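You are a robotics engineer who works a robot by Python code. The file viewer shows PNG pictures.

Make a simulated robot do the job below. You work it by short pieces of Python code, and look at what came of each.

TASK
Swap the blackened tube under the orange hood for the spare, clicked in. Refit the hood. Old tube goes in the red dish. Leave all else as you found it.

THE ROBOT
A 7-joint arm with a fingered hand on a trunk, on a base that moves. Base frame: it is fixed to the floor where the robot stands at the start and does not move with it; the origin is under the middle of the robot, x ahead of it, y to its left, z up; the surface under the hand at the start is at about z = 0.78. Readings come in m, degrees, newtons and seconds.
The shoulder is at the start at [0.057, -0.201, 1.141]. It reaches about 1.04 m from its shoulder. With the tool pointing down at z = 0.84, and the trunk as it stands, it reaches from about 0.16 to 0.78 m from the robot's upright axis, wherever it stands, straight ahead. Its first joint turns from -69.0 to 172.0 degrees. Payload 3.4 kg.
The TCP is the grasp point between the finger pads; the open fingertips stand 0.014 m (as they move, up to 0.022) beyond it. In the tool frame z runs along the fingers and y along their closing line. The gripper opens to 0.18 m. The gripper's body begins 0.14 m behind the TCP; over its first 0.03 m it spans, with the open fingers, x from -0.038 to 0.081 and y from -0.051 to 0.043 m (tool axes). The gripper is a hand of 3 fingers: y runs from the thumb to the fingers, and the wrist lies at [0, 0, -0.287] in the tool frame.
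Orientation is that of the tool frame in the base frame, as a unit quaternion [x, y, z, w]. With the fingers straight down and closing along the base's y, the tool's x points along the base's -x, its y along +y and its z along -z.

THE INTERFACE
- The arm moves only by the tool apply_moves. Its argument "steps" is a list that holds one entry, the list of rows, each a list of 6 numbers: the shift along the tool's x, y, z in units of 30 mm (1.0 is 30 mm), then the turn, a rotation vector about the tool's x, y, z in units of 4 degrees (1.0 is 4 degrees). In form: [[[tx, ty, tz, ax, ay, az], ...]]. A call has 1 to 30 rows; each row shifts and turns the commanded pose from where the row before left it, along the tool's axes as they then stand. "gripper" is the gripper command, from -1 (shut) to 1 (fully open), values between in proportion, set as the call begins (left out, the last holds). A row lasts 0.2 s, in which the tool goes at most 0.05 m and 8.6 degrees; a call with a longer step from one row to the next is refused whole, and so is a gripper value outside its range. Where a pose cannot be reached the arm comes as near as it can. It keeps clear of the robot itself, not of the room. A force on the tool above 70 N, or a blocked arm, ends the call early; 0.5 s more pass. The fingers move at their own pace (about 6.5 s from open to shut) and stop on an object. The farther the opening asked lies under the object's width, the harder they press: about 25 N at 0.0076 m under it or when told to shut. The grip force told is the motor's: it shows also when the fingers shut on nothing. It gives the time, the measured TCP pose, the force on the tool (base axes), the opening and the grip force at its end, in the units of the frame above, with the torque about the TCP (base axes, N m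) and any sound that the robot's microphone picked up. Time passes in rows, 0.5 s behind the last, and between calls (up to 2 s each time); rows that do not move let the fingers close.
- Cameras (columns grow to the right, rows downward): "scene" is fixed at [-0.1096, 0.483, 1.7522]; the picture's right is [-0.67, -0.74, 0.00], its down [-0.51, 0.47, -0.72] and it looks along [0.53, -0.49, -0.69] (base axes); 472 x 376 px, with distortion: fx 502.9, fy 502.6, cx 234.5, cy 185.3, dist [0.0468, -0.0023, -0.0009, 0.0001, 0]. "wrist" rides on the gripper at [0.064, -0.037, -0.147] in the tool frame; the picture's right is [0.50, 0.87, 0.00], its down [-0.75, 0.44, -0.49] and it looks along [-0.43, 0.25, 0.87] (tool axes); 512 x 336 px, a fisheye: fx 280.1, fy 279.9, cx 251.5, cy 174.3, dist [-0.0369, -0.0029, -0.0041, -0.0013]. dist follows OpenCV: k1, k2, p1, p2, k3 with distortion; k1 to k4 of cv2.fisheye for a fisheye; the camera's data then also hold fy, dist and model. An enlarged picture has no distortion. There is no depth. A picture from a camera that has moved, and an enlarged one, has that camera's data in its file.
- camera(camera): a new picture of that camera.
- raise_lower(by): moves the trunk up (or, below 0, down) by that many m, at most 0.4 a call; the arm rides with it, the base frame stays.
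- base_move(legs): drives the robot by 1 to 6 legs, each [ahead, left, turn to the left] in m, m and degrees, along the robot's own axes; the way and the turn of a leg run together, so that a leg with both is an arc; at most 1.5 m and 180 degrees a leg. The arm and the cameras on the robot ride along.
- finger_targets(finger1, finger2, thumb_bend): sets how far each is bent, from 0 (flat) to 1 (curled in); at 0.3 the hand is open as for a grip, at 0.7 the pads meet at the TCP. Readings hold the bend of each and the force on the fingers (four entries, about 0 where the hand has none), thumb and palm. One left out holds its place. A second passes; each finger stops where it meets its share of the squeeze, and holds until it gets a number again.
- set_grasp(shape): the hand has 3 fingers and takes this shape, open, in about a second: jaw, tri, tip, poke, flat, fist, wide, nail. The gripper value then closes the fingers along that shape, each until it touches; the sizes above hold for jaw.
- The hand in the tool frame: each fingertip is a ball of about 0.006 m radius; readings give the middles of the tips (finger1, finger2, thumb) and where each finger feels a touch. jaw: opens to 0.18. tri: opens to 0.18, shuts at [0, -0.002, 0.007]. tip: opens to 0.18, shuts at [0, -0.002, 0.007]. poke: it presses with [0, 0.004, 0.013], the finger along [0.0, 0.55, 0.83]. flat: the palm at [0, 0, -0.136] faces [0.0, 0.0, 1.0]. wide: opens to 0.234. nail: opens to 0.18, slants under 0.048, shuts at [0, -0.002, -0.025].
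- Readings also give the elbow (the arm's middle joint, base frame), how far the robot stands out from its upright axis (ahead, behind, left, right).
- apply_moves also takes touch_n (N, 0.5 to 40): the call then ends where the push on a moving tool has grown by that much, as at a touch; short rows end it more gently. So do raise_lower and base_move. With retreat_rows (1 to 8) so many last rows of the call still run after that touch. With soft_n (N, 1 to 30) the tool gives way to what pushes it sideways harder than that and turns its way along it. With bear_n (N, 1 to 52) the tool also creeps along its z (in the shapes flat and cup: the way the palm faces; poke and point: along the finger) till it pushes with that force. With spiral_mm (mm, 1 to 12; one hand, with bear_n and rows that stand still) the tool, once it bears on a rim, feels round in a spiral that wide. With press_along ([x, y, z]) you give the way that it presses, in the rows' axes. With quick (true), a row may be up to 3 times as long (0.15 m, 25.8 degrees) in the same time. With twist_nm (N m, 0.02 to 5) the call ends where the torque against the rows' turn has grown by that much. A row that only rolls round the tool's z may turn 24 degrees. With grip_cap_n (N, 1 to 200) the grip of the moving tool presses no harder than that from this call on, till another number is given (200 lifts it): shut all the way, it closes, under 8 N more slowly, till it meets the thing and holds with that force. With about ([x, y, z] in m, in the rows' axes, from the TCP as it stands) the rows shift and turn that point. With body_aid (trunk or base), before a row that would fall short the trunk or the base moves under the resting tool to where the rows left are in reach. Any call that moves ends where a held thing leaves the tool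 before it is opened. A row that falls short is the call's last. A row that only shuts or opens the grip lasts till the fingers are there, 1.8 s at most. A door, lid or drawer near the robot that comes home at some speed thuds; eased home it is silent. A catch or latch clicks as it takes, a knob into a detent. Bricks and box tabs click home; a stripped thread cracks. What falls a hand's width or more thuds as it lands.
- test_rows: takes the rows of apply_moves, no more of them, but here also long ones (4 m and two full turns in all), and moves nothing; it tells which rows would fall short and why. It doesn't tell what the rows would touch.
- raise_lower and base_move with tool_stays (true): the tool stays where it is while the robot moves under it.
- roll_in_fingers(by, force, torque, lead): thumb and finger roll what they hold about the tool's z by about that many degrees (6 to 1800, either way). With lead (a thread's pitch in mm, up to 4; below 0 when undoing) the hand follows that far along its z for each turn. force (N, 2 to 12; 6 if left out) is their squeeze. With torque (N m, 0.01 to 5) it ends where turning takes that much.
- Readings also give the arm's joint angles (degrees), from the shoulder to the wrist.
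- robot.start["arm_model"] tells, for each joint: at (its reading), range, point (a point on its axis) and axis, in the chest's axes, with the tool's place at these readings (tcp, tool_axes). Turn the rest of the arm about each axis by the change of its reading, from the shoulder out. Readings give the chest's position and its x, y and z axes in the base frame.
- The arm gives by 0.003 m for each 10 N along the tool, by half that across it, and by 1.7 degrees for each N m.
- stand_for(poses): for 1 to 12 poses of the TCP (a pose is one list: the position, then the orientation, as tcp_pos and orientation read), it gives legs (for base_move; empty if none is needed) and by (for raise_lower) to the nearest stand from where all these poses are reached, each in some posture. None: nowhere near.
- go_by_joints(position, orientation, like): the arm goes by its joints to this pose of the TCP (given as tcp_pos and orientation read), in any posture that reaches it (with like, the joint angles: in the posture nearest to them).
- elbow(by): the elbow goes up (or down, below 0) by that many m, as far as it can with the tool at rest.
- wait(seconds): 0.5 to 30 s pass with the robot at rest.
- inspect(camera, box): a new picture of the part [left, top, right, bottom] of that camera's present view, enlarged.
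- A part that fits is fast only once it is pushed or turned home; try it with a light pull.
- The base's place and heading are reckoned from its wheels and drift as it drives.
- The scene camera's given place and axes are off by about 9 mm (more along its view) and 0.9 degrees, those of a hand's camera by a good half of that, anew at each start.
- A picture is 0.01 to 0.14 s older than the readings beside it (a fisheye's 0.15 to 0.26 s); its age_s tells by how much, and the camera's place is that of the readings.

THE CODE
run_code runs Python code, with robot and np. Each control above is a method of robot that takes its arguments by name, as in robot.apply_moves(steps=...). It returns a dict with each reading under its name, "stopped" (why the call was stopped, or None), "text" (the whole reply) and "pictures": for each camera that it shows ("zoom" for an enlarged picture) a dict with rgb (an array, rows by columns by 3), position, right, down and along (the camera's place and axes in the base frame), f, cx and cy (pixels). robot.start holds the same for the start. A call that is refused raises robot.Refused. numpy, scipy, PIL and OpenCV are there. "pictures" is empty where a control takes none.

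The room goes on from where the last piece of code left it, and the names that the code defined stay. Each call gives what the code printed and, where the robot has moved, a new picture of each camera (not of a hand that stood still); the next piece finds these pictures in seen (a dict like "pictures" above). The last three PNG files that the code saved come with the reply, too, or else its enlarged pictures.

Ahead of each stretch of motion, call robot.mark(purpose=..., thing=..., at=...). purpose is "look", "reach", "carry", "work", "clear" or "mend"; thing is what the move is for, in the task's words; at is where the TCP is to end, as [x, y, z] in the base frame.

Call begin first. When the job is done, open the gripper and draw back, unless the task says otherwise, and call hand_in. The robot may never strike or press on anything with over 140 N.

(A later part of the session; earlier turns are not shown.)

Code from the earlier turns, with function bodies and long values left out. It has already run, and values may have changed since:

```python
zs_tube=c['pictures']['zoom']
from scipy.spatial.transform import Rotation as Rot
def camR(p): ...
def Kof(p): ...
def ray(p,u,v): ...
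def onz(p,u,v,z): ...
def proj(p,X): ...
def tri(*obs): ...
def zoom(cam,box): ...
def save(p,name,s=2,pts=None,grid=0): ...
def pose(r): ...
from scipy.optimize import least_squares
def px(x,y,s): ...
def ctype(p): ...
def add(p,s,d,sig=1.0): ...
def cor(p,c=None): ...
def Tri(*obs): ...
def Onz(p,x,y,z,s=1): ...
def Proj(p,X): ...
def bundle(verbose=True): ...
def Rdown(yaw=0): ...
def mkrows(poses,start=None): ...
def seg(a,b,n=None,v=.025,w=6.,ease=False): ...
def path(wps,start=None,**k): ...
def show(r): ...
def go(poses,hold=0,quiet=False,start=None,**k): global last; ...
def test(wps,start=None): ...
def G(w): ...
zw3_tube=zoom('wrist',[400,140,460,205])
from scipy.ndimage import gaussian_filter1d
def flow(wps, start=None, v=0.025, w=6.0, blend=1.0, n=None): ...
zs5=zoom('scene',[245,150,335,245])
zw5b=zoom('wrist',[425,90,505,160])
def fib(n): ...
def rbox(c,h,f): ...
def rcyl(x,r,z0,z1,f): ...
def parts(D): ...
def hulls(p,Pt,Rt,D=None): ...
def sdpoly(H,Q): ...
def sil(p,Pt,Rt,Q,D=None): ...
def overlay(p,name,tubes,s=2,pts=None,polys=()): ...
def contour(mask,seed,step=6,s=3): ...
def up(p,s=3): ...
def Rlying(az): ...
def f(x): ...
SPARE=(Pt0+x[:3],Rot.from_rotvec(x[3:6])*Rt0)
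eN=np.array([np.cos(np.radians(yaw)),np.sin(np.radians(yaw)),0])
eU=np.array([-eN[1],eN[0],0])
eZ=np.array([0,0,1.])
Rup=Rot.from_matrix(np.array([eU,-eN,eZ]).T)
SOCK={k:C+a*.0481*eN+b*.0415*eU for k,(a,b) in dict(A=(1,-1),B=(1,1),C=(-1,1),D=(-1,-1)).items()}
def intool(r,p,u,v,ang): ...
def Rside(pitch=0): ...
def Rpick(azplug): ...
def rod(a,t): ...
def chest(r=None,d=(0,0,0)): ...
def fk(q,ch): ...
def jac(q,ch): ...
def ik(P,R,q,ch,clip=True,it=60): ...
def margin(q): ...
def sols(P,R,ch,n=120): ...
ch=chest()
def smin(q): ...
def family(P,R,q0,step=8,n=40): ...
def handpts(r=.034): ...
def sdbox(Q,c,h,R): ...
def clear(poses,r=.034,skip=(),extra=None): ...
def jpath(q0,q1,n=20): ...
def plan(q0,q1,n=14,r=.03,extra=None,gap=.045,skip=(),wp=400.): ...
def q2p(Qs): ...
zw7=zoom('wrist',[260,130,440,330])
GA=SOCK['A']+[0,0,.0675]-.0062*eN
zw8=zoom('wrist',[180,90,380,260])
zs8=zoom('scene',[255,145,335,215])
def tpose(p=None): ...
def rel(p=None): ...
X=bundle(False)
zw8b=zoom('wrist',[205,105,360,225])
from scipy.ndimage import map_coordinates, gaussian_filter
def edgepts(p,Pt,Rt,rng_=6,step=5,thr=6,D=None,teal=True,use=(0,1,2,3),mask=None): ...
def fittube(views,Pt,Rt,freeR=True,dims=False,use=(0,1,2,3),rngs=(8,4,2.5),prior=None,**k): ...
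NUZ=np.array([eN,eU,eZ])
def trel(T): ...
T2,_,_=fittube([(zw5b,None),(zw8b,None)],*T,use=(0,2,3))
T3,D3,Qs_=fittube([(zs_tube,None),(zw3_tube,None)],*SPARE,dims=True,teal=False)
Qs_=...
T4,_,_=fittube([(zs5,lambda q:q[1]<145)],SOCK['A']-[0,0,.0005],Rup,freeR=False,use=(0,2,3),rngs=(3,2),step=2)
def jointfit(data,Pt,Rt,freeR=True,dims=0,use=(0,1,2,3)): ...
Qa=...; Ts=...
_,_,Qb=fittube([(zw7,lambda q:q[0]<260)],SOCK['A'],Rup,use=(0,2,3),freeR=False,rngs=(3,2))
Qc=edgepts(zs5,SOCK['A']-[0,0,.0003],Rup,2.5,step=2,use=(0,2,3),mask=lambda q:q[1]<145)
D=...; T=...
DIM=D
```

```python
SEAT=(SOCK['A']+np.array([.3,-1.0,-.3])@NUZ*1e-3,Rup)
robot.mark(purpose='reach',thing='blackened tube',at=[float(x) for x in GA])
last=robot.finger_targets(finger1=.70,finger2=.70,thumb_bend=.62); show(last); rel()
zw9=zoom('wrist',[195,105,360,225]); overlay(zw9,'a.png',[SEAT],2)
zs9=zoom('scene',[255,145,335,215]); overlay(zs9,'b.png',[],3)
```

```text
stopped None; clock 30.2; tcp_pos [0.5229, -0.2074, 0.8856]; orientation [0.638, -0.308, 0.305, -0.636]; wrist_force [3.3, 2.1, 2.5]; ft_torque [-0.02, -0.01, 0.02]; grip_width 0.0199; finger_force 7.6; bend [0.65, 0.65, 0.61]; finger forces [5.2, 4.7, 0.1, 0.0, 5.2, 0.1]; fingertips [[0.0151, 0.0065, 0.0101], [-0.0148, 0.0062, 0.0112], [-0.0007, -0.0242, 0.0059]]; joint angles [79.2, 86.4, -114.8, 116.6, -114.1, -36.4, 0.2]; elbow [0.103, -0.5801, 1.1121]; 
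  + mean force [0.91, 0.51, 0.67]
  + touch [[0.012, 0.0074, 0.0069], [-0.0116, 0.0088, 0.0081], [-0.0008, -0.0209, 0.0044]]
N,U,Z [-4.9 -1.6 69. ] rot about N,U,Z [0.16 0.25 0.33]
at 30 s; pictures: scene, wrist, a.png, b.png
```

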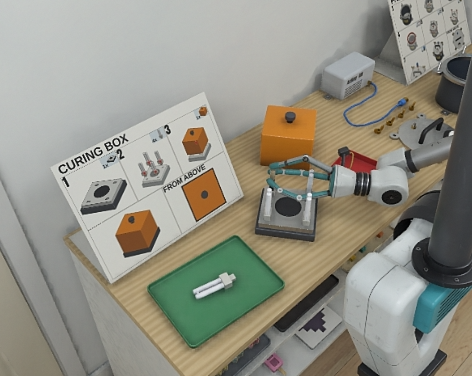

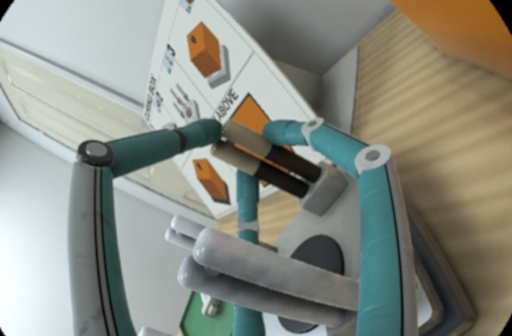

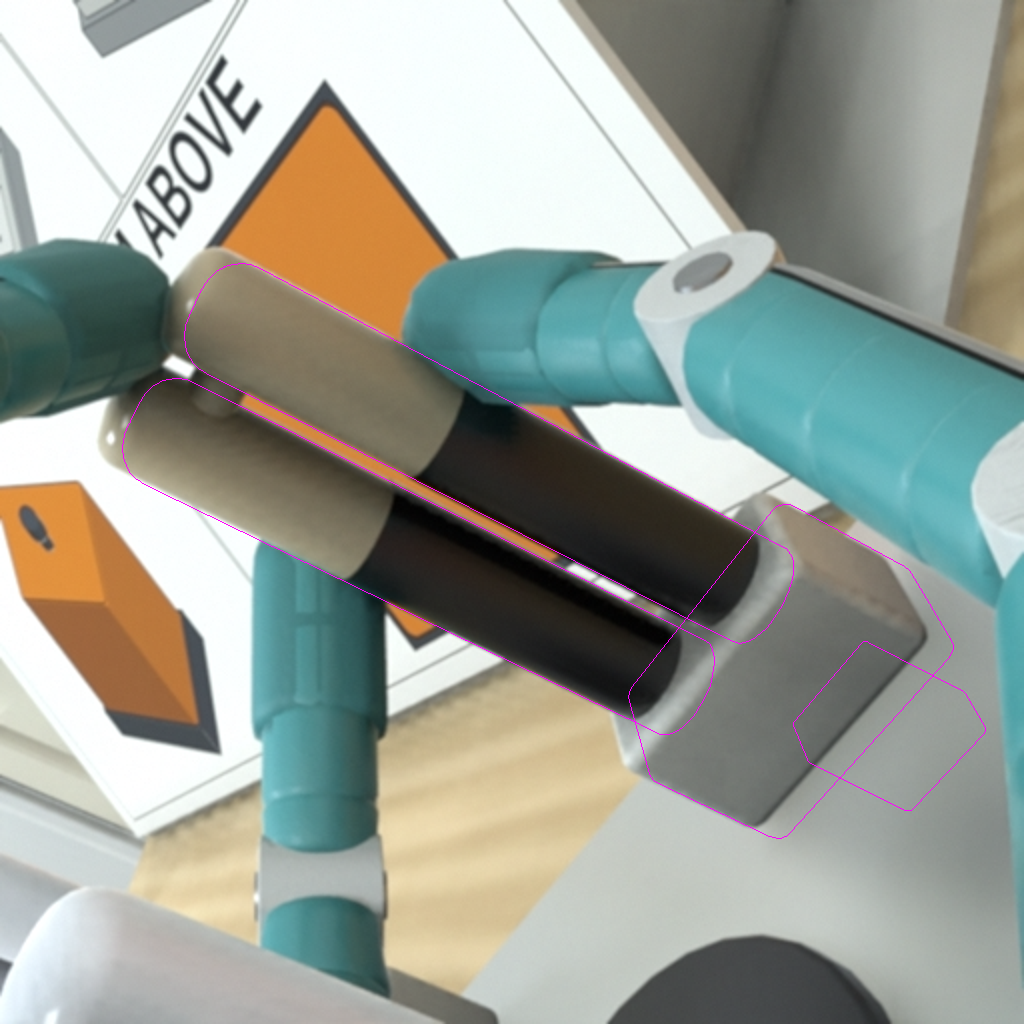

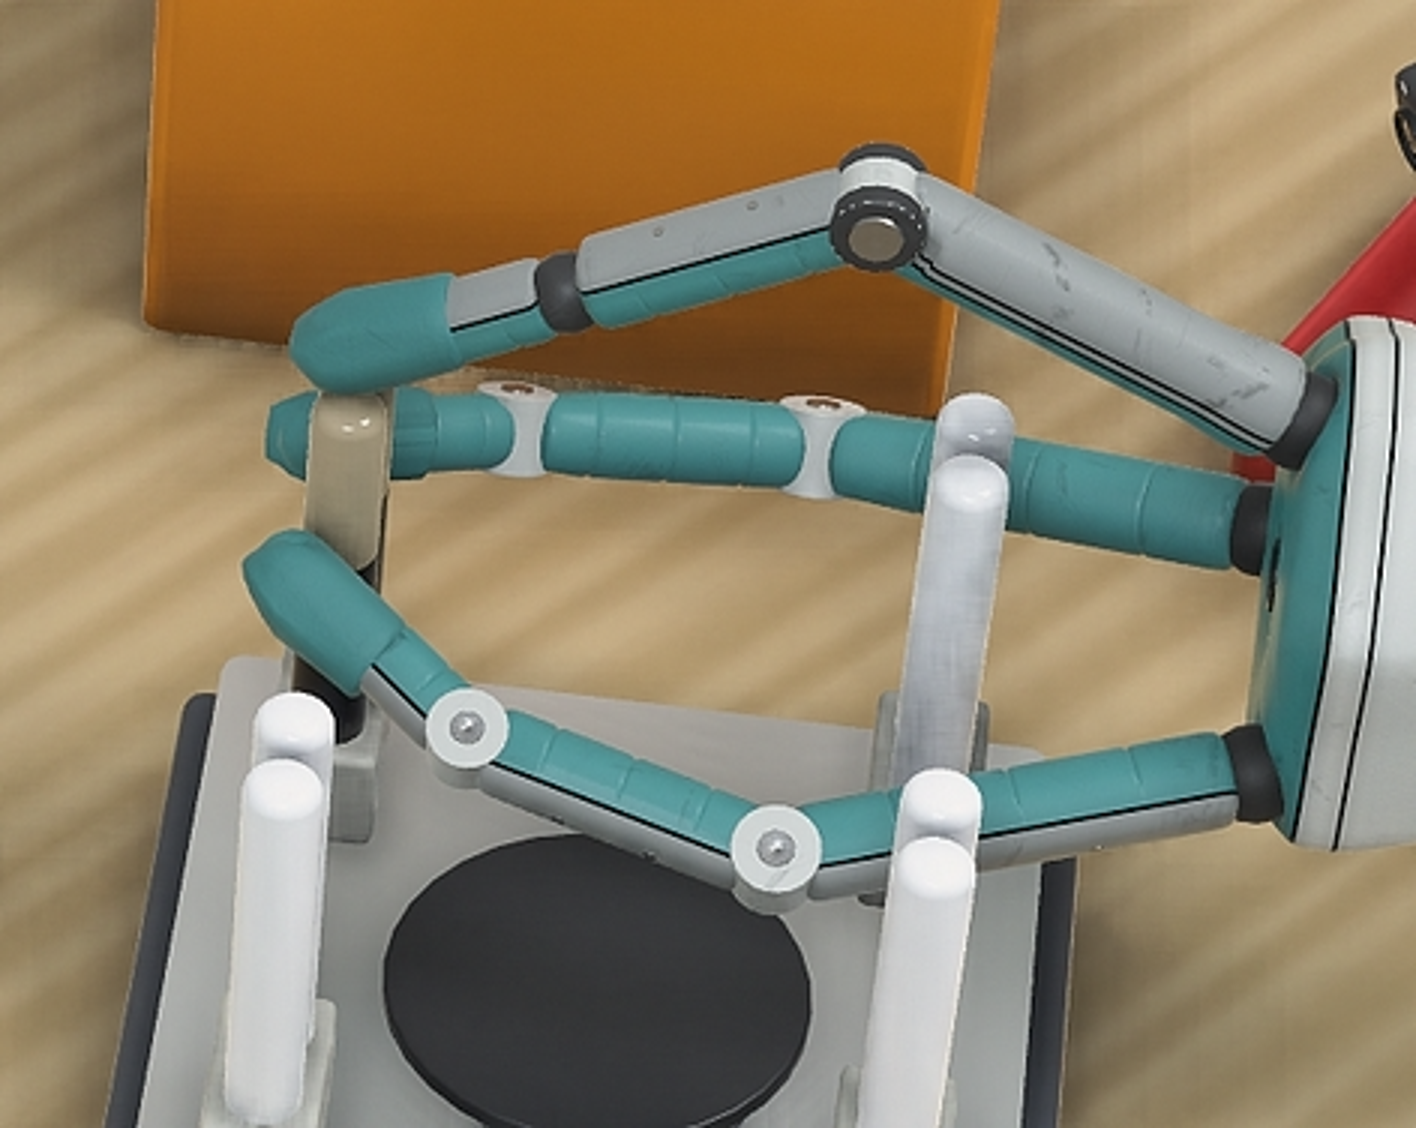

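```python
last=robot.wait(seconds=.5); show(last); rel()
zw9=zoom('wrist',[195,105,360,225]); overlay(zw9,'a.png',[SEAT],2)
zs9=zoom('scene',[255,145,335,215]); overlay(zs9,'b.png',[],3)
```

```text
stopped None; clock 30.7; tcp_pos [0.5229, -0.2074, 0.8859]; orientation [0.638, -0.307, 0.305, -0.637]; wrist_force [3.5, 1.2, 2.5]; ft_torque [-0.02, -0.05, 0.03]; grip_width 0.0197; finger_force 7.7; bend [0.65, 0.65, 0.62]; finger forces [5.4, 4.8, 0.1, 0.1, 5.6, 0.0]; fingertips [[0.0151, 0.0065, 0.0101], [-0.0151, 0.0075, 0.0115], [0.0001, -0.0243, 0.0075]]; joint angles [79.2, 86.4, -114.8, 116.6, -114.1, -36.5, 0.2]; elbow [0.103, -0.5801, 1.1121]; 
  + mean force [2.73, 1.97, 2.38]
  + touch [[0.0117, 0.0081, 0.0065], [-0.0115, 0.0079, 0.0081], [-0.0002, -0.0209, 0.005]]
N,U,Z [-4.9 -1.6 69.3] rot about N,U,Z [0.15 0.2  0.32]
at 31 s; pictures: scene, wrist, a.png, b.png
```

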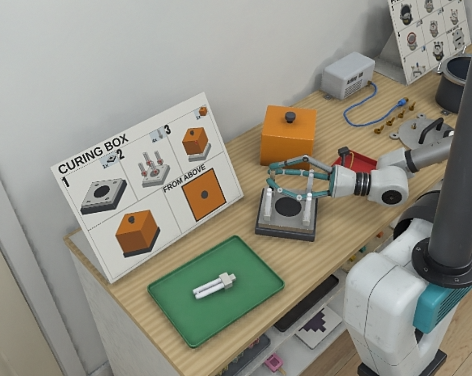

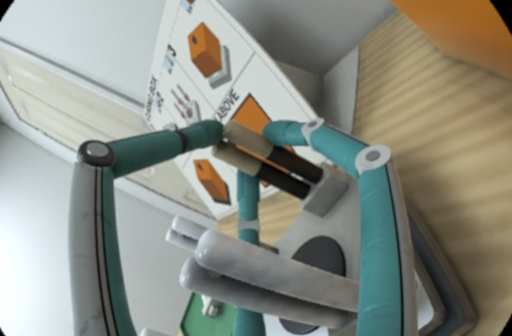

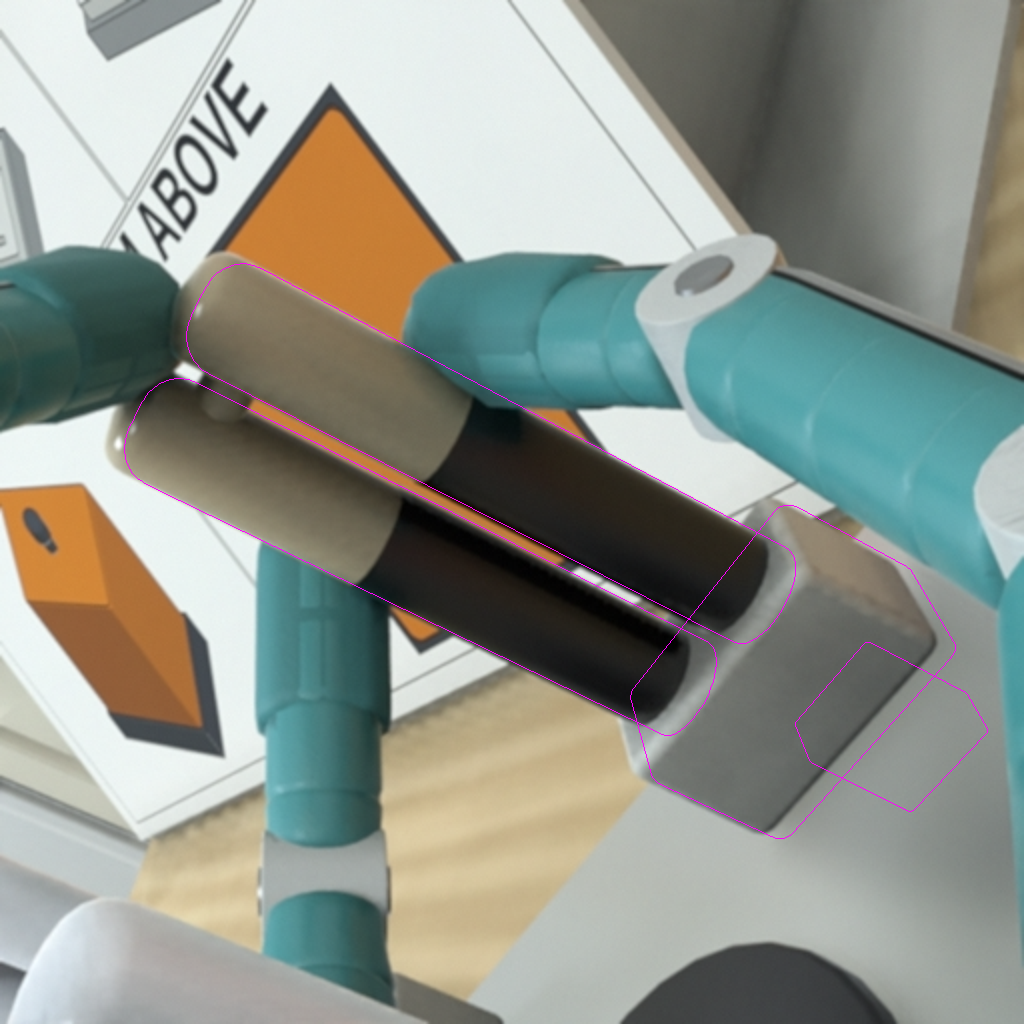

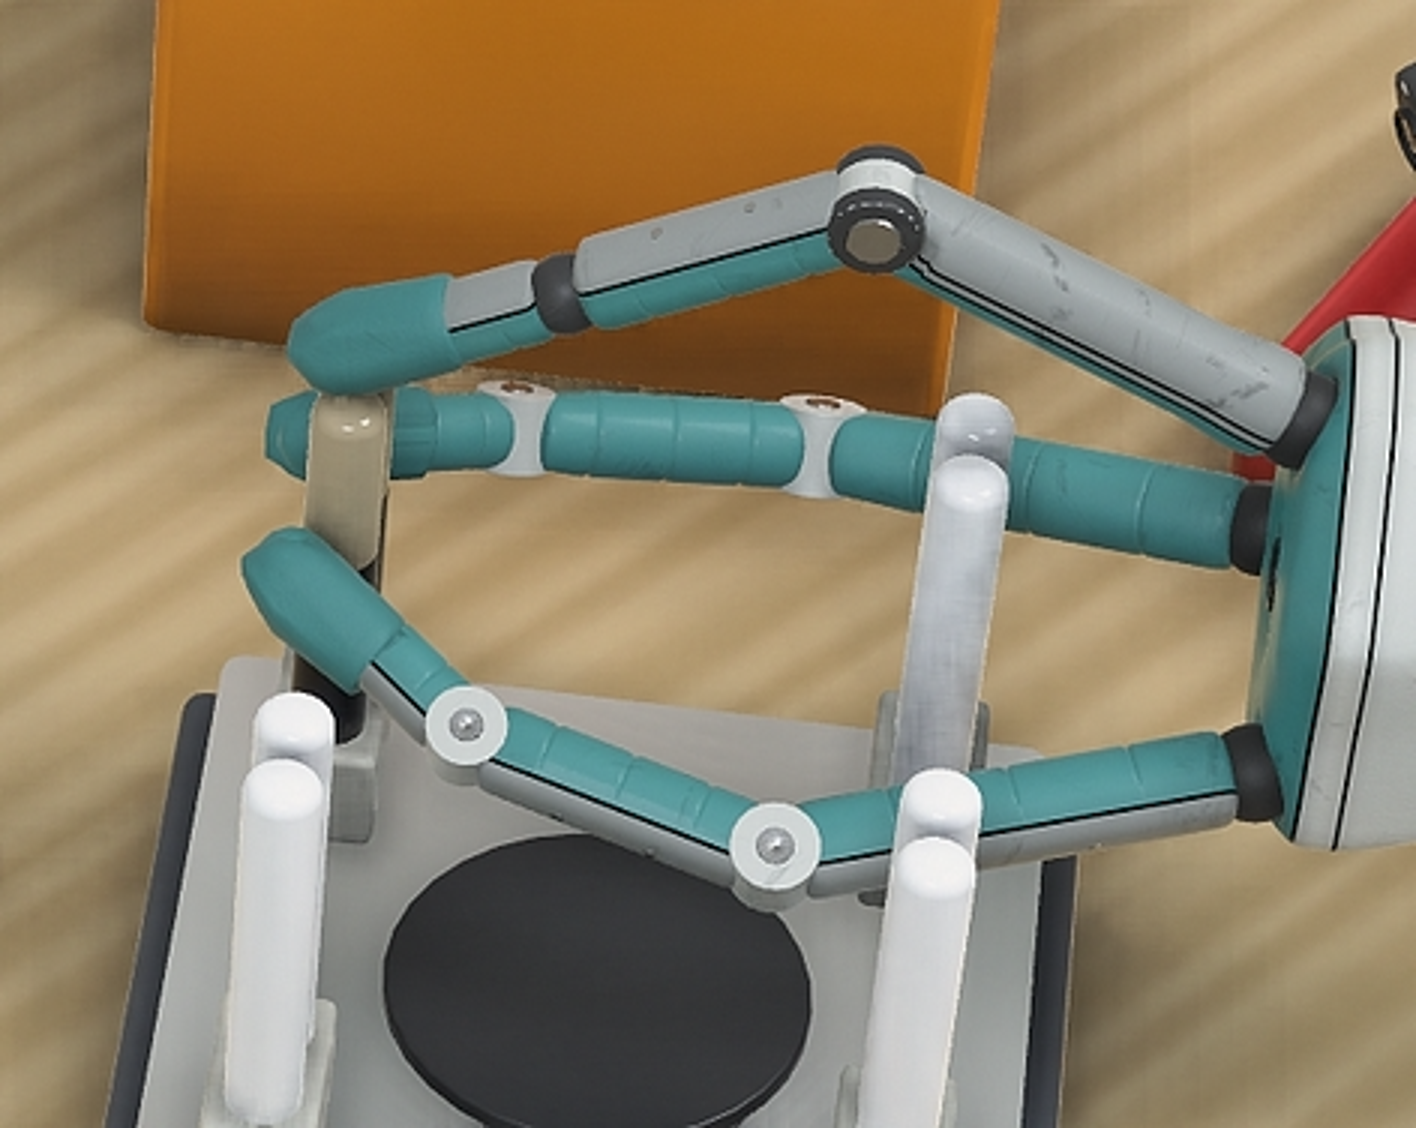

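```python
print(Proj(zw9,[X['c4'],X['c2']])*2+.5,'seen (331,84),(422,654)'); print(Proj(zw8b,[X['c4'],X['c2']])*2+.5,'seen (290,57),(383,660)')
def nuz(n,u,z): return SOCK['A']+np.array([n,u,z])@NUZ*1e-3
CMD=tpose(zw8)
def mv(poses,**k):
    global CMD
    r=go(poses,start=CMD,**k)
    CMD=(np.array(poses[-1][0],float),poses[-1][1]) if not r['stopped'] else tpose()
    return r
GA=nuz(-6.0,-1.2,72.5)
robot.mark(purpose='mend',thing='blackened tube',at=[float(x) for x in GA])
r=mv([CMD,(nuz(-6,-1.5,69),Rside(0)),(GA,Rside(0))],hold=1,gripper=G(.04)); rel()
zw9=zoom('wrist',[195,105,360,225]); overlay(zw9,'a.png',[SEAT],2)
zs9=zoom('scene',[255,145,335,215]); overlay(zs9,'b.png',[],3)
```

```text
[[343.5504  87.7954]
 [427.6823 654.777 ]] seen (331,84),(422,654)
[[289.7779  54.7333]
 [380.9042 658.6002]] seen (290,57),(383,660)
stopped None; clock 33.4; tcp_pos [0.5232, -0.2093, 0.888]; orientation [-0.635, 0.307, -0.311, 0.637]; wrist_force [0.0, 0.3, 0.8]; ft_torque [0.01, -0.01, 0.0]; grip_width 0.0403; finger_force 0.0; bend [0.61, 0.61, 0.61]; finger forces [0.0, 0.1, 0.0, 0.0, 0.0, 0.1]; fingertips [[0.0226, 0.013, 0.0077], [-0.0227, 0.0124, 0.0068], [-0.0008, -0.027, 0.0062]]; joint angles [78.8, 86.7, -114.7, 117.1, -113.1, -36.9, -1.3]; elbow [0.1025, -0.5852, 1.1134]; 
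  + joints allow a turn about the tool's z of [170.0, -170.0]
N,U,Z [-6.  -0.3 71.9] rot about N,U,Z [-0.26 -0.26 -0.27]
at 33 s; pictures: scene, wrist, a.png, b.png
```

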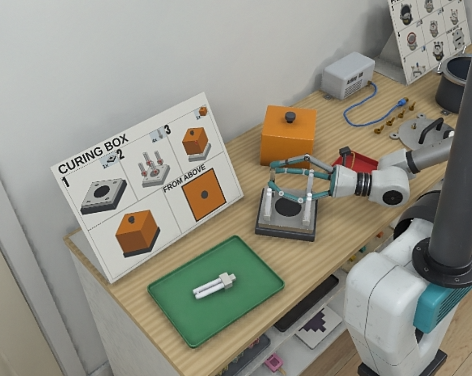

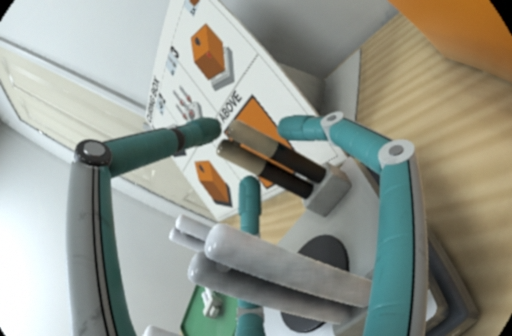

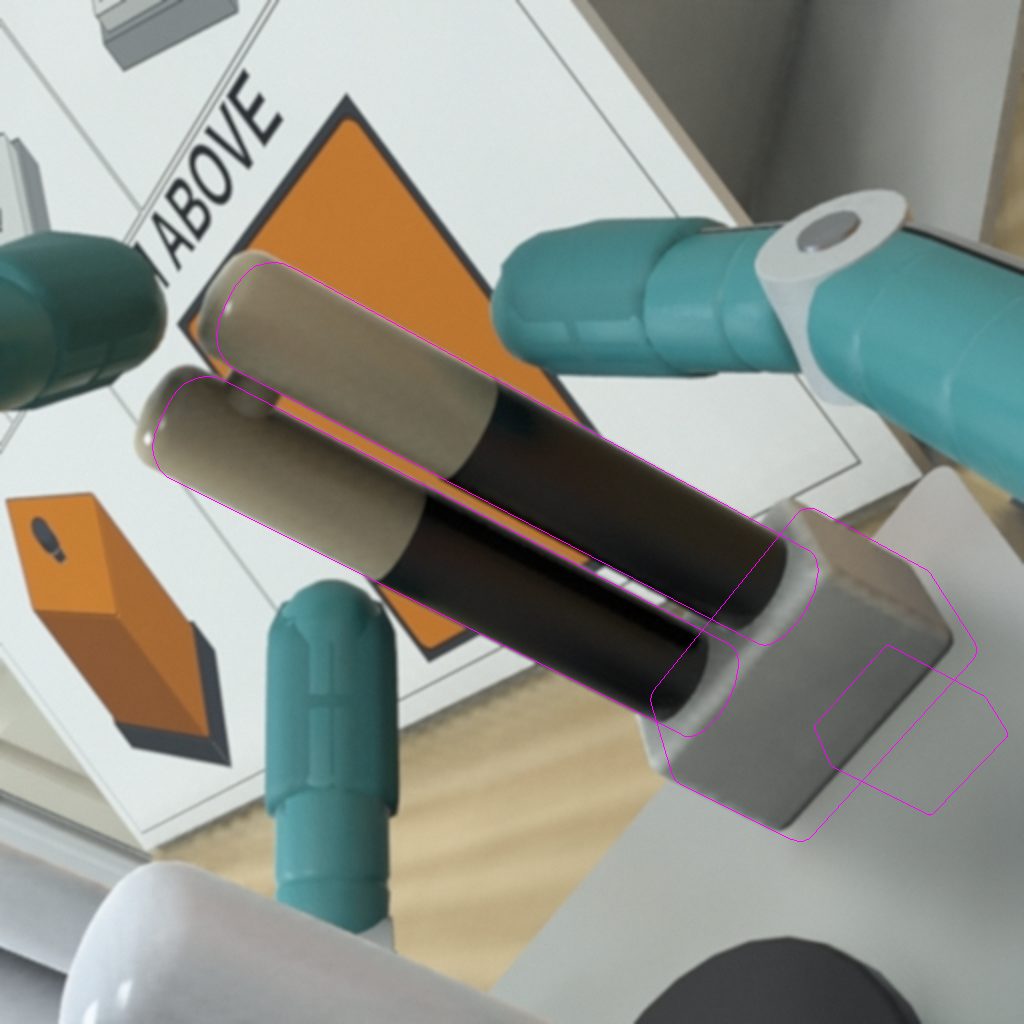

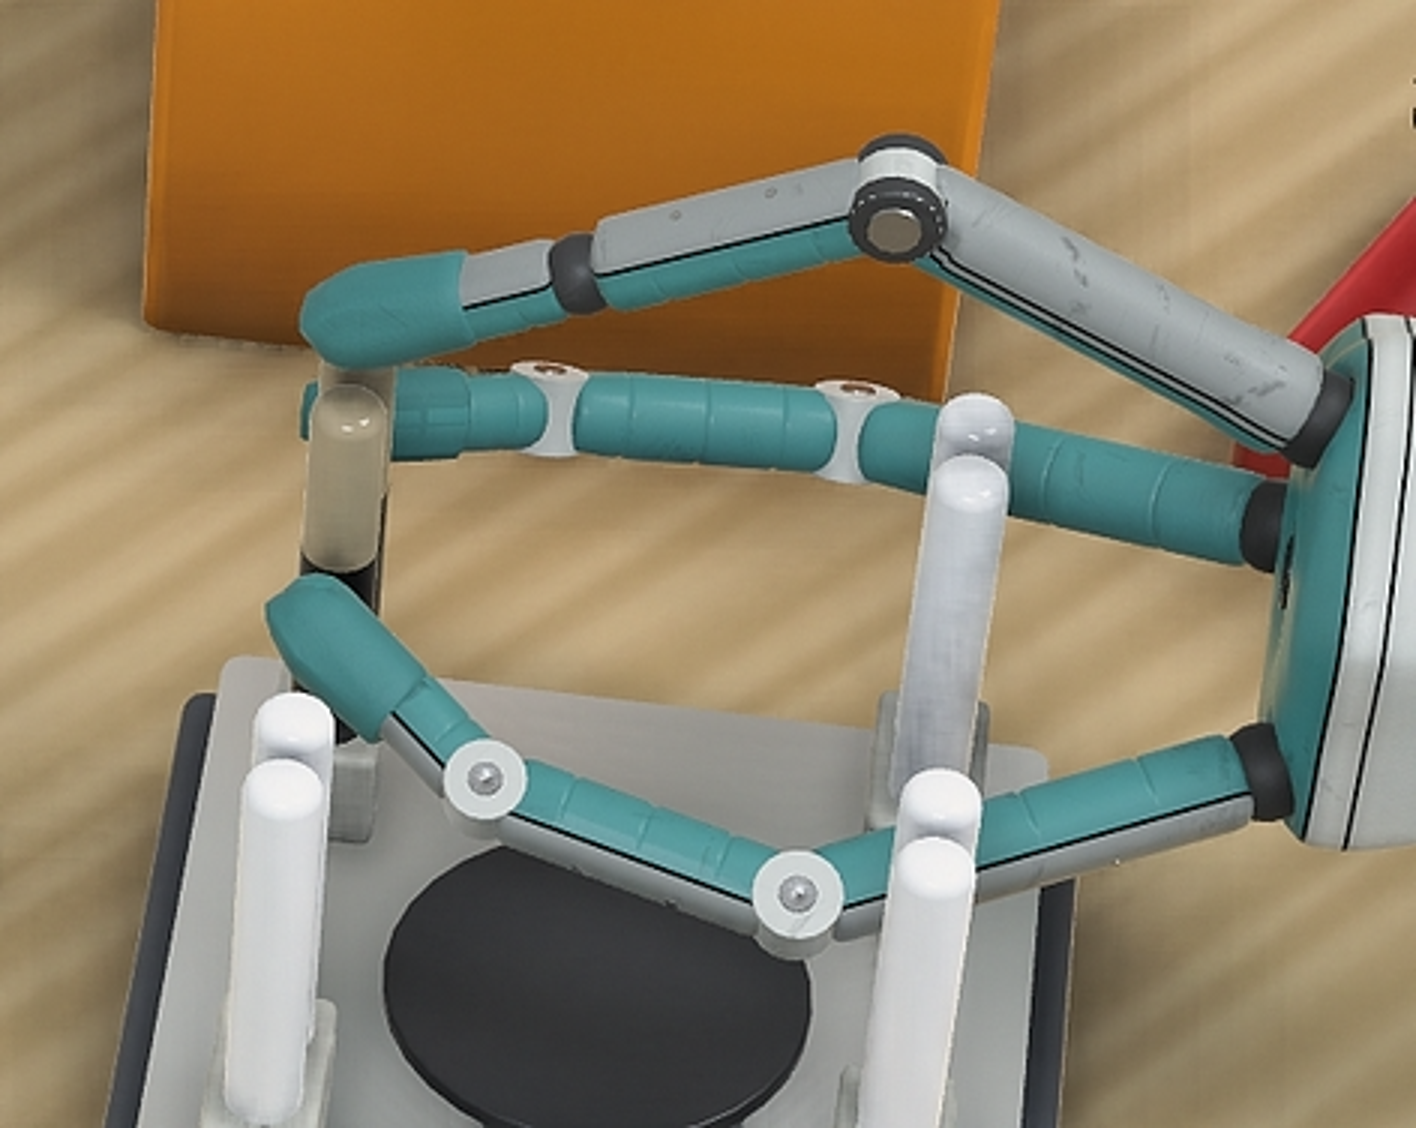

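```python
robot.mark(purpose='reach',thing='blackened tube',at=[float(x) for x in GA])
r=mv([CMD],hold=3,gripper=-1,grip_cap_n=20); rel()
zw10=zoom('wrist',[195,105,360,225]); overlay(zw10,'a.png',[SEAT],2)
zs10=zoom('scene',[255,145,335,215]); overlay(zs10,'b.png',[],3)
```

```text
stopped None; clock 34.9; tcp_pos [0.5251, -0.2059, 0.8904]; orientation [-0.633, 0.307, -0.311, 0.638]; wrist_force [7.7, 4.6, 3.3]; ft_torque [0.0, 0.02, -0.05]; grip_width 0.0258; finger_force 20.1; bend [0.66, 0.66, 0.65]; finger forces [14.5, 14.3, 0.0, 0.1, 31.8, 0.0]; fingertips [[0.0151, 0.0045, 0.0056], [-0.0148, 0.0054, 0.006], [0.0002, -0.0127, 0.0041]]; joint angles [78.9, 86.4, -114.5, 117.0, -112.7, -36.9, -1.4]; elbow [0.1042, -0.5825, 1.1109]; 
  + mean force [2.97, 1.39, 1.38]
  + touch [[0.0117, 0.0053, 0.005], [-0.0115, 0.0053, 0.003], [-0.0001, -0.0141, 0.0041]]
  + joints allow a turn about the tool's z of [170.0, -170.0]
N,U,Z [-2.3 -1.3 73.7] rot about N,U,Z [-0.37 -0.38 -0.17]
at 35 s; pictures: scene, wrist, a.png, b.png
```

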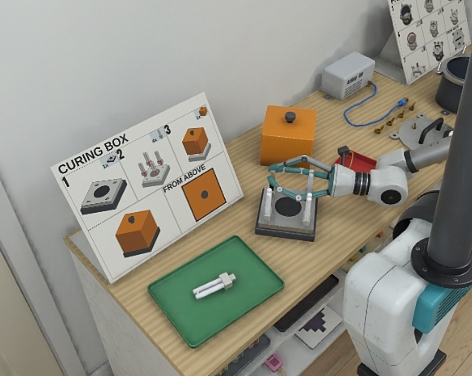

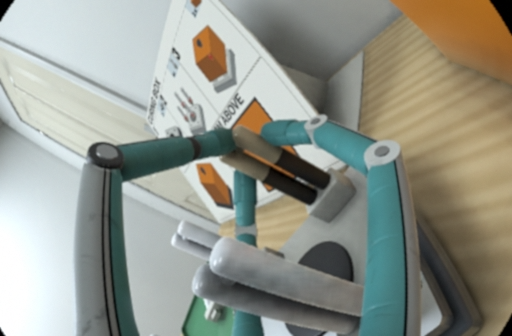

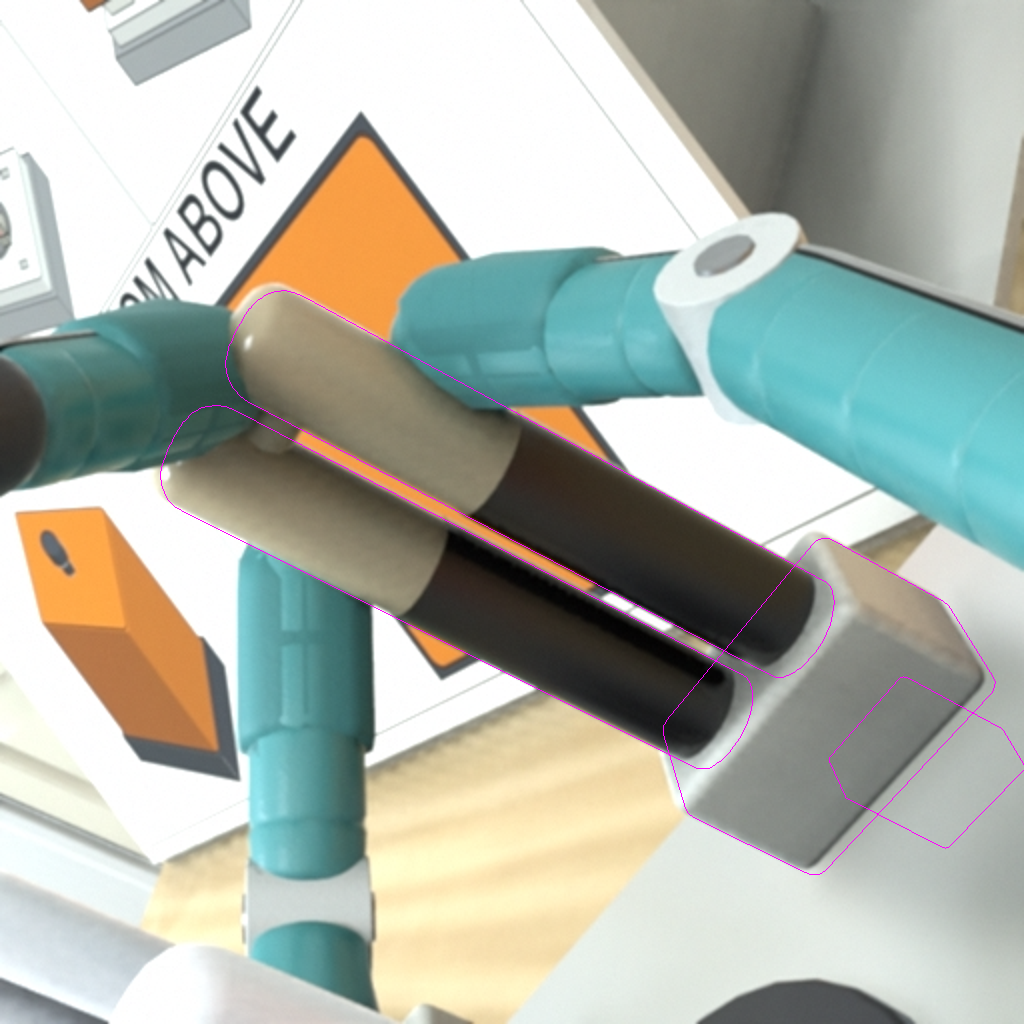

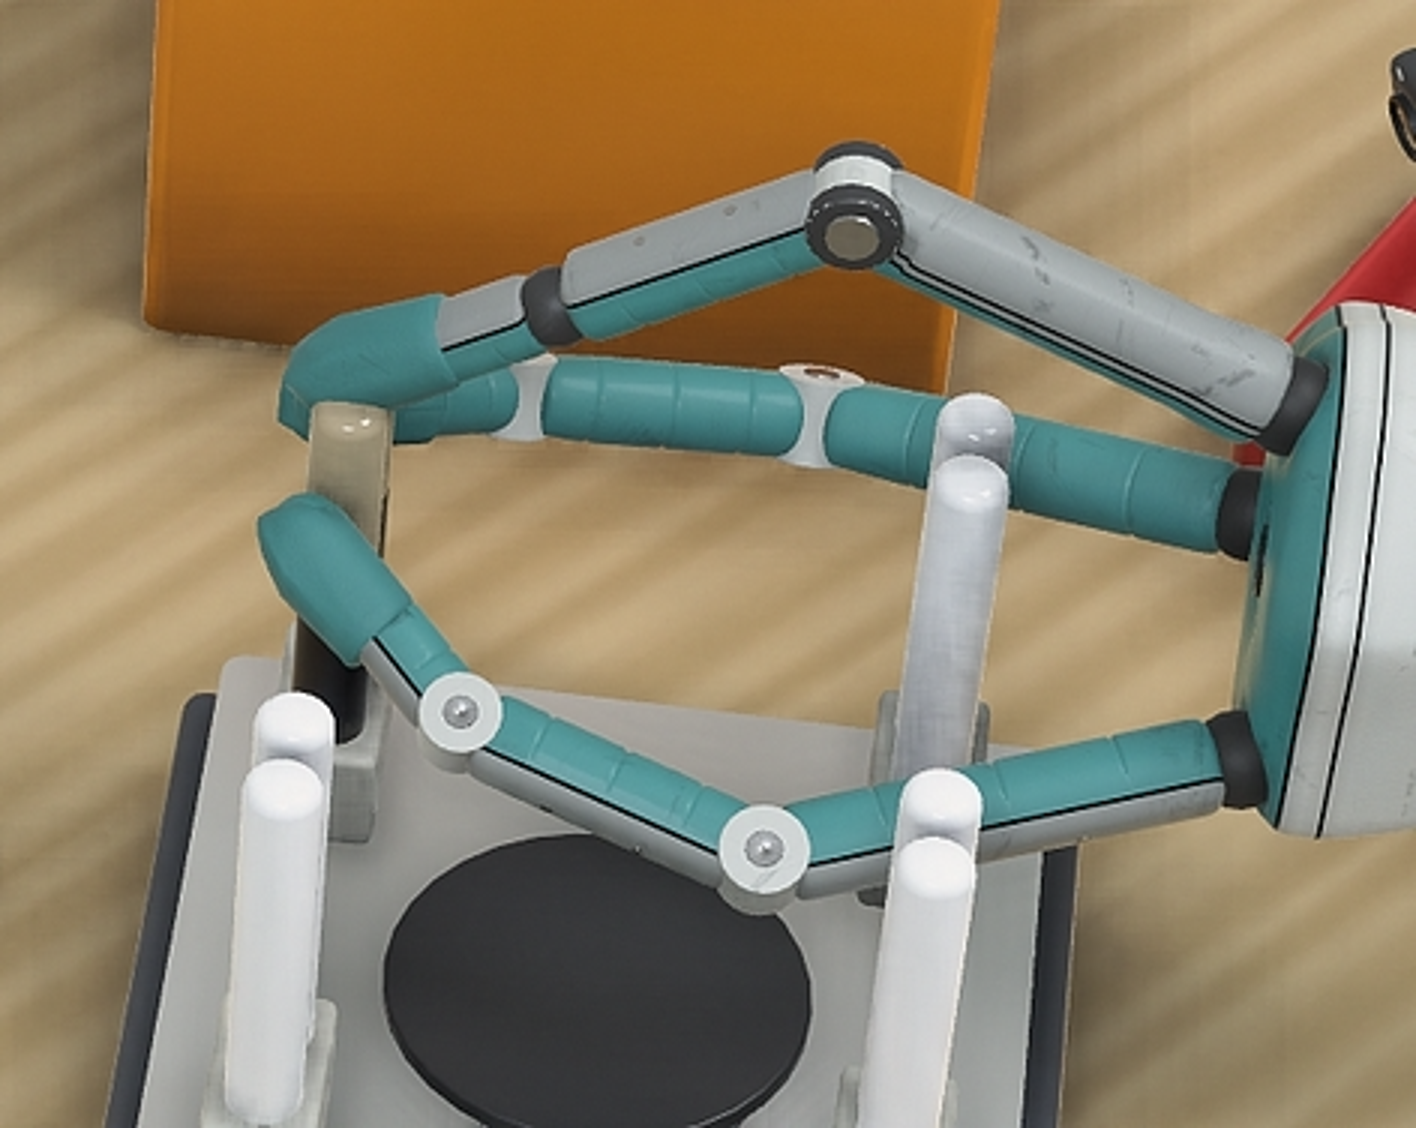

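```python
PITCH=102
def grip_pose(pitch,h,c=.0015):
    R=Rside(pitch); return SEAT[0]+[0,0,h]-R.apply([0,c,.0065]),R
GB=grip_pose(PITCH,.064)
print(GB[0])
wps=[grip_pose(15,.079,0),grip_pose(45,.083,0),grip_pose(75,.080,0),GB]
PATH2=flow(wps,start=CMD,w=6,blend=.8); print(len(PATH2),clear(PATH2,r=.029))
r=test(PATH2,start=CMD)
q=np.array(last['joint angles'],float)
for p_,R_ in PATH2:
    q=ik(p_,R_,q,ch); print(np.round(q),round(smin(q),3))
r=test(PATH2+[(GB[0]+[0,0,.05],GB[1]),(GB[0]+[0,0,.12],GB[1])],start=CMD)
zs10b=zoom('scene',[255,145,335,215]); overlay(zs10b,'b.png',[],2)
```

```text
[ 0.5296 -0.2032  0.886 ]
21 {'hood': (0.082, 4), 'knob': (0.146, 8), 'plate': (0.037, 0), 'card': (0.061, 20), 'dish': (0.058, 0), 'A': (0.001, 0), 'B': (0.022, 20), 'C': (0.01, 5), 'D': (0.019, 0)}
every row is in reach
fingertips at the last pose, as now bent (base frame): [[0.534, -0.218, 0.882], [0.515, -0.194, 0.882], [0.539, -0.195, 0.88]]
[  81.   89. -114.  118. -115.  -31.    3.] 0.057
[  83.   90. -112.  121. -117.  -24.    6.] 0.044
[  85.   92. -109.  123. -120.  -16.   11.] 0.029
[  83.   94. -101.  127. -133.   -5.   28.] 0.012
[  21.   96.  -37.  128. -134.   -1.   34.] 0.013
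[  -1.  102.  -13.  130. -134.    2.   40.] 0.039
[  -9.  110.   -5.  130. -129.    3.   42.] 0.071
[ -12.  119.   -2.  129. -125.    3.   45.] 0.064
[ -14.  132.   -1.  128. -120.   -1.   49.] 0.057
[ -16.  146.   -3.  126. -116.   -7.   56.] 0.056
Traceback (most recent call last):
  File "code34", line 12, in <module>
    q=ik(p_,R_,q,ch); print(np.round(q),round(smin(q),3))
                            ~~~~~~~~^^^
TypeError: loop of ufunc does not support argument 0 of type NoneType which has no callable rint method
at 35 s; pictures: scene, wrist
```

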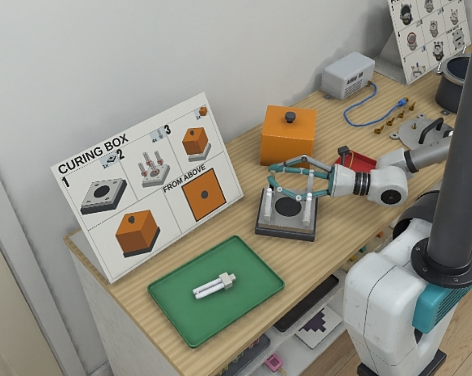

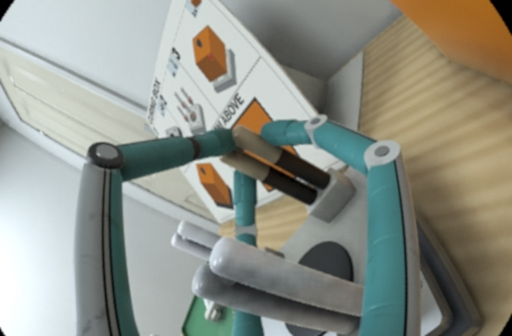

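```python
ch=chest()
qs=ik(CMD[0]+[0,0,.045],Rside(8),last['joint angles'],ch)
TOPB=(GB[0]+[0,0,.045],GB[1])
for q in family(*TOPB,[110,50,-100,90,-85,100,15],step=12,n=5): print(np.round(q),round(margin(q)),round(smin(q),3))
qe=ik(*TOPB,[115,45,-100,90,-75,100,15],ch); print(qs,qe)
Qs=plan(qs,qe,n=12,wp=1500,gap=.028); jp=q2p(Qs)
for q,(p,R_) in zip(Qs,jp): print(np.round(q),round(smin(q),3),p,R_.apply([0,0,1]),R_.apply([1,0,0]))
PATH2=flow(jp[:-1]+[TOPB],start=CMD,v=.02,w=6.5,blend=.7); print(len(PATH2),clear(PATH2,r=.029))
r=test(PATH2+[GB,(GB[0]+[0,0,.12],GB[1])],start=CMD)
```

```text
[ 136.   34. -139.   91.  -57.   80.   -2.] 8 0.137
[ 131.   37. -132.   91.  -62.   84.    1.] 15 0.139
[ 126.   39. -123.   90.  -67.   89.    3.] 24 0.142
[ 121.   41. -115.   90.  -71.   93.    5.] 22 0.145
[ 115.   43. -107.   90.  -75.   98.    6.] 17 0.148
[109.  43. -98.  90. -80. 102.   7.] 13 0.15
[104.  44. -90.  89. -84. 107.   8.] 8 0.152
[ 98.  43. -81.  89. -88. 111.   8.] 4 0.153
[  85.9867   95.0749 -105.626   125.8049 -124.6301  -14.6439   17.8063] [ 112.0801   43.1306 -102.1565   89.6692  -77.6648  100.2962    6.8823]
[  86.   95. -106.  126. -125.  -15.   18.] 0.028 [ 0.5225 -0.209   0.9337] [ 0.7758  0.6155 -0.1391] [ 0.6215 -0.7834  0.0001]
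[  89.   97. -104.  129. -117.   -4.   17.] 0.011 [ 0.5257 -0.2103  0.9476] [ 0.7944  0.5663 -0.2195] [ 0.5678 -0.8208 -0.0627]
[  93.   97. -102.  131. -111.    6.   16.] 0.012 [ 0.5277 -0.211   0.9557] [ 0.7889  0.5302 -0.3107] [ 0.53   -0.8429 -0.0928]
[  96.   96. -100.  132. -104.   17.   15.] 0.029 [ 0.5289 -0.2111  0.9595] [ 0.7604  0.5043 -0.4091] [ 0.504  -0.8556 -0.1179]
[100.  94. -98. 131. -98.  27.  14.] 0.047 [ 0.5297 -0.2112  0.9608] [ 0.7107  0.4836 -0.5109] [ 0.4904 -0.8613 -0.1331]
[103.  91. -97. 128. -92.  38.  13.] 0.066 [ 0.5303 -0.2114  0.9607] [ 0.6397  0.4634 -0.6133] [ 0.4864 -0.8618 -0.1439]
[106.  86. -96. 124. -87.  48.  12.] 0.086 [ 0.5306 -0.2115  0.9597] [ 0.5474  0.4391 -0.7124] [ 0.489  -0.8587 -0.1535]
[108.  80. -95. 119. -83.  58.  11.] 0.107 [ 0.5306 -0.2114  0.9582] [ 0.436   0.4049 -0.8037] [ 0.497  -0.8529 -0.16  ]
[110.  74. -95. 113. -79.  67.  10.] 0.127 [ 0.5304 -0.2111  0.9561] [ 0.3096  0.3545 -0.8823] [ 0.5088 -0.8457 -0.1613]
[111.  67. -96. 107. -77.  77.   9.] 0.142 [ 0.53   -0.2103  0.953 ] [ 0.1754  0.2801 -0.9438] [ 0.5248 -0.8377 -0.1511]
[112.  59. -98. 101. -76.  85.   8.] 0.149 [ 0.5297 -0.2091  0.9483] [ 0.0442  0.1721 -0.9841] [ 0.5487 -0.8273 -0.12  ]
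[ 112.   51. -100.   95.  -76.   93.    7.] 0.15 [ 0.5295 -0.2068  0.9411] [-0.0722  0.0324 -0.9969] [ 0.5806 -0.8113 -0.0685]
[ 112.   43. -102.   90.  -78.  100.    7.] 0.149 [ 0.5296 -0.2032  0.931 ] [-0.1628 -0.1293 -0.9782] [ 0.6218 -0.7831 -0.    ]
22 {'hood': (0.082, 1), 'knob': (0.146, 1), 'plate': (0.044, 0), 'card': (0.084, 21), 'dish': (0.06, 0), 'A': (0.001, 0), 'B': (0.027, 0), 'C': (0.012, 2), 'D': (0.019, 0)}
every row is in reach
fingertips at the last pose, as now bent (base frame): [[0.533, -0.218, 1.002], [0.515, -0.194, 1.002], [0.538, -0.195, 1.0]]
at 35 s; pictures: scene, wrist
```

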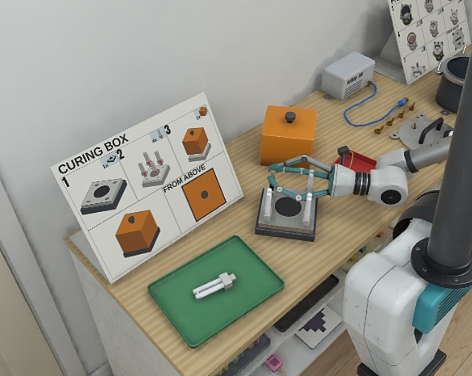

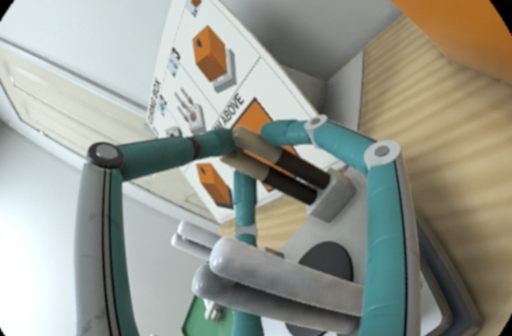

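```python
robot.mark(purpose='mend',thing='blackened tube',at=[float(x) for x in GB[0]])
last=robot.finger_targets(thumb_bend=.60); show(last); rel()
zs11=zoom('scene',[255,145,335,215]); overlay(zs11,'b.png',[],2)
```

```text
stopped None; clock 35.9; tcp_pos [0.524, -0.209, 0.888]; orientation [-0.635, 0.308, -0.311, 0.636]; wrist_force [5.1, 2.2, -2.6]; ft_torque [-0.02, 0.04, -0.02]; grip_width 0.0231; finger_force 10.9; bend [0.66, 0.67, 0.56]; finger forces [10.8, 10.2, 0.0, 0.0, 0.0, 0.1]; fingertips [[0.0167, 0.0026, 0.0061], [-0.0137, 0.0018, 0.006], [-0.0004, -0.0321, 0.0041]]; joint angles [78.7, 86.5, -114.7, 117.0, -112.8, -36.9, -1.5]; elbow [0.103, -0.5841, 1.115]; 
  + mean force [6.97, 2.45, -1.74]
  + touch [[0.0136, 0.0022, 0.0056], [-0.0115, 0.0018, 0.004], None]
N,U,Z [-3.7 -1.9 70.4] rot about N,U,Z [-0.24 -0.12 -0.27]
at 36 s; pictures: scene, wrist, b.png
```

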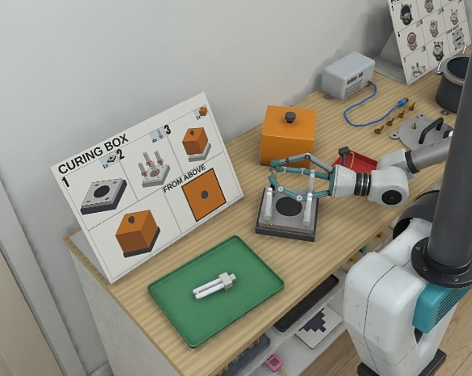

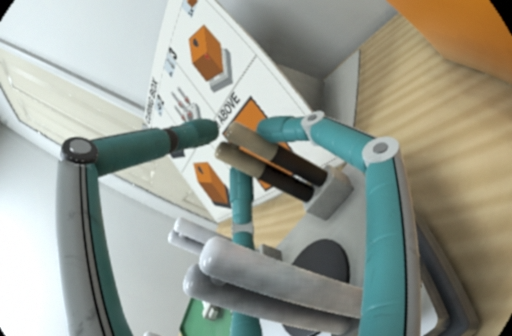

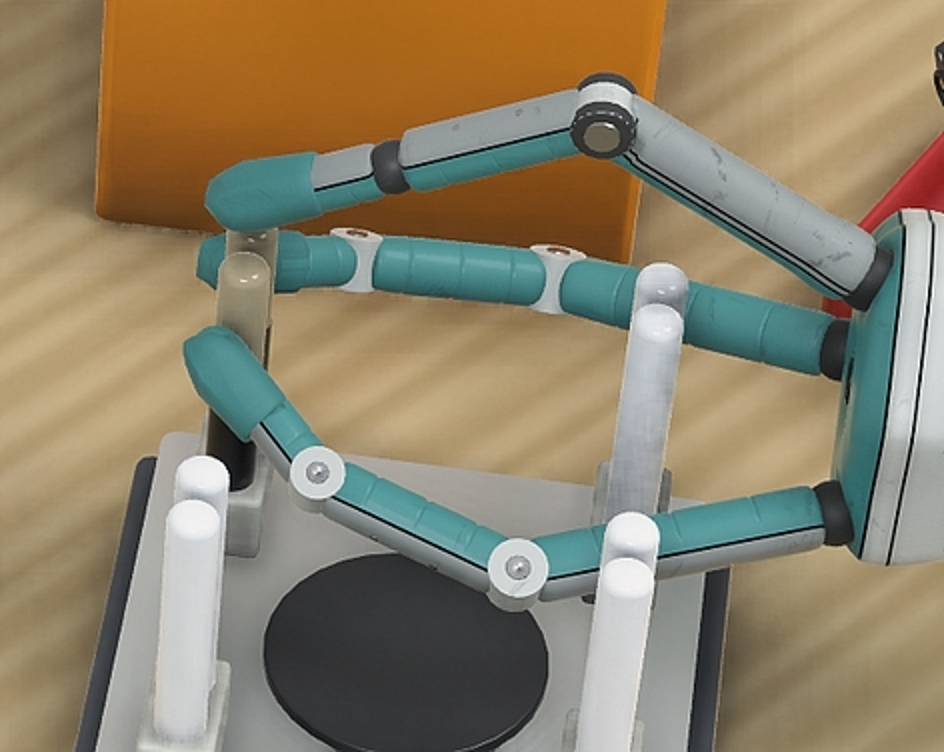

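```python
def F(r=None):
    r=r or last; f=np.array(r.get('mean force',r['wrist_force'])); print('F NUZ end',np.round(NUZ@r['wrist_force'],1),'mean',np.round(NUZ@f,1),'M',np.round(NUZ@r['ft_torque'],2))
def dn(n,u,z): return np.array([n,u,z],float)@NUZ*1e-3
robot.mark(purpose='work',thing='blackened tube',at=[float(x) for x in GA+[0,0,.02]])
r=mv(seg(CMD,(CMD[0]+dn(2.2,-.6,2.8),CMD[1]),n=3)); rel();F()
zs11=zoom('scene',[255,145,335,215]); overlay(zs11,'b.png',[],2)
zw11=zoom('wrist',[195,105,360,225]); overlay(zw11,'a.png',[SEAT],2)
```

```text
stopped None; clock 37.1; tcp_pos [0.5259, -0.2052, 0.8911]; orientation [-0.635, 0.307, -0.311, 0.637]; wrist_force [4.8, 2.5, -1.9]; ft_torque [-0.02, -0.02, 0.04]; grip_width 0.0185; finger_force 6.8; bend [0.67, 0.7, 0.58]; finger forces [8.1, 7.0, 0.0, 0.1, 0.2, 0.0]; fingertips [[0.0145, 0.0015, 0.0058], [-0.008, 0.0019, 0.0042], [0.0001, -0.0276, 0.0041]]; joint angles [79.0, 86.4, -114.3, 117.1, -112.7, -36.5, -1.4]; elbow [0.1036, -0.5837, 1.1111]; 
  + touch [[0.0164, 0.0054, -0.0015], [-0.0071, 0.003, -0.001], None]
  + joints allow a turn about the tool's z of [170.0, -170.0]
N,U,Z [-2.2 -2.1 74.3] rot about N,U,Z [-0.21 -0.28 -0.19]
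F NUZ end [ 5.3 -1.  -1.9] mean [ 5.3 -1.  -1.9] M [-0.03 -0.    0.04]
at 37 s; pictures: scene, wrist, b.png, a.png
```

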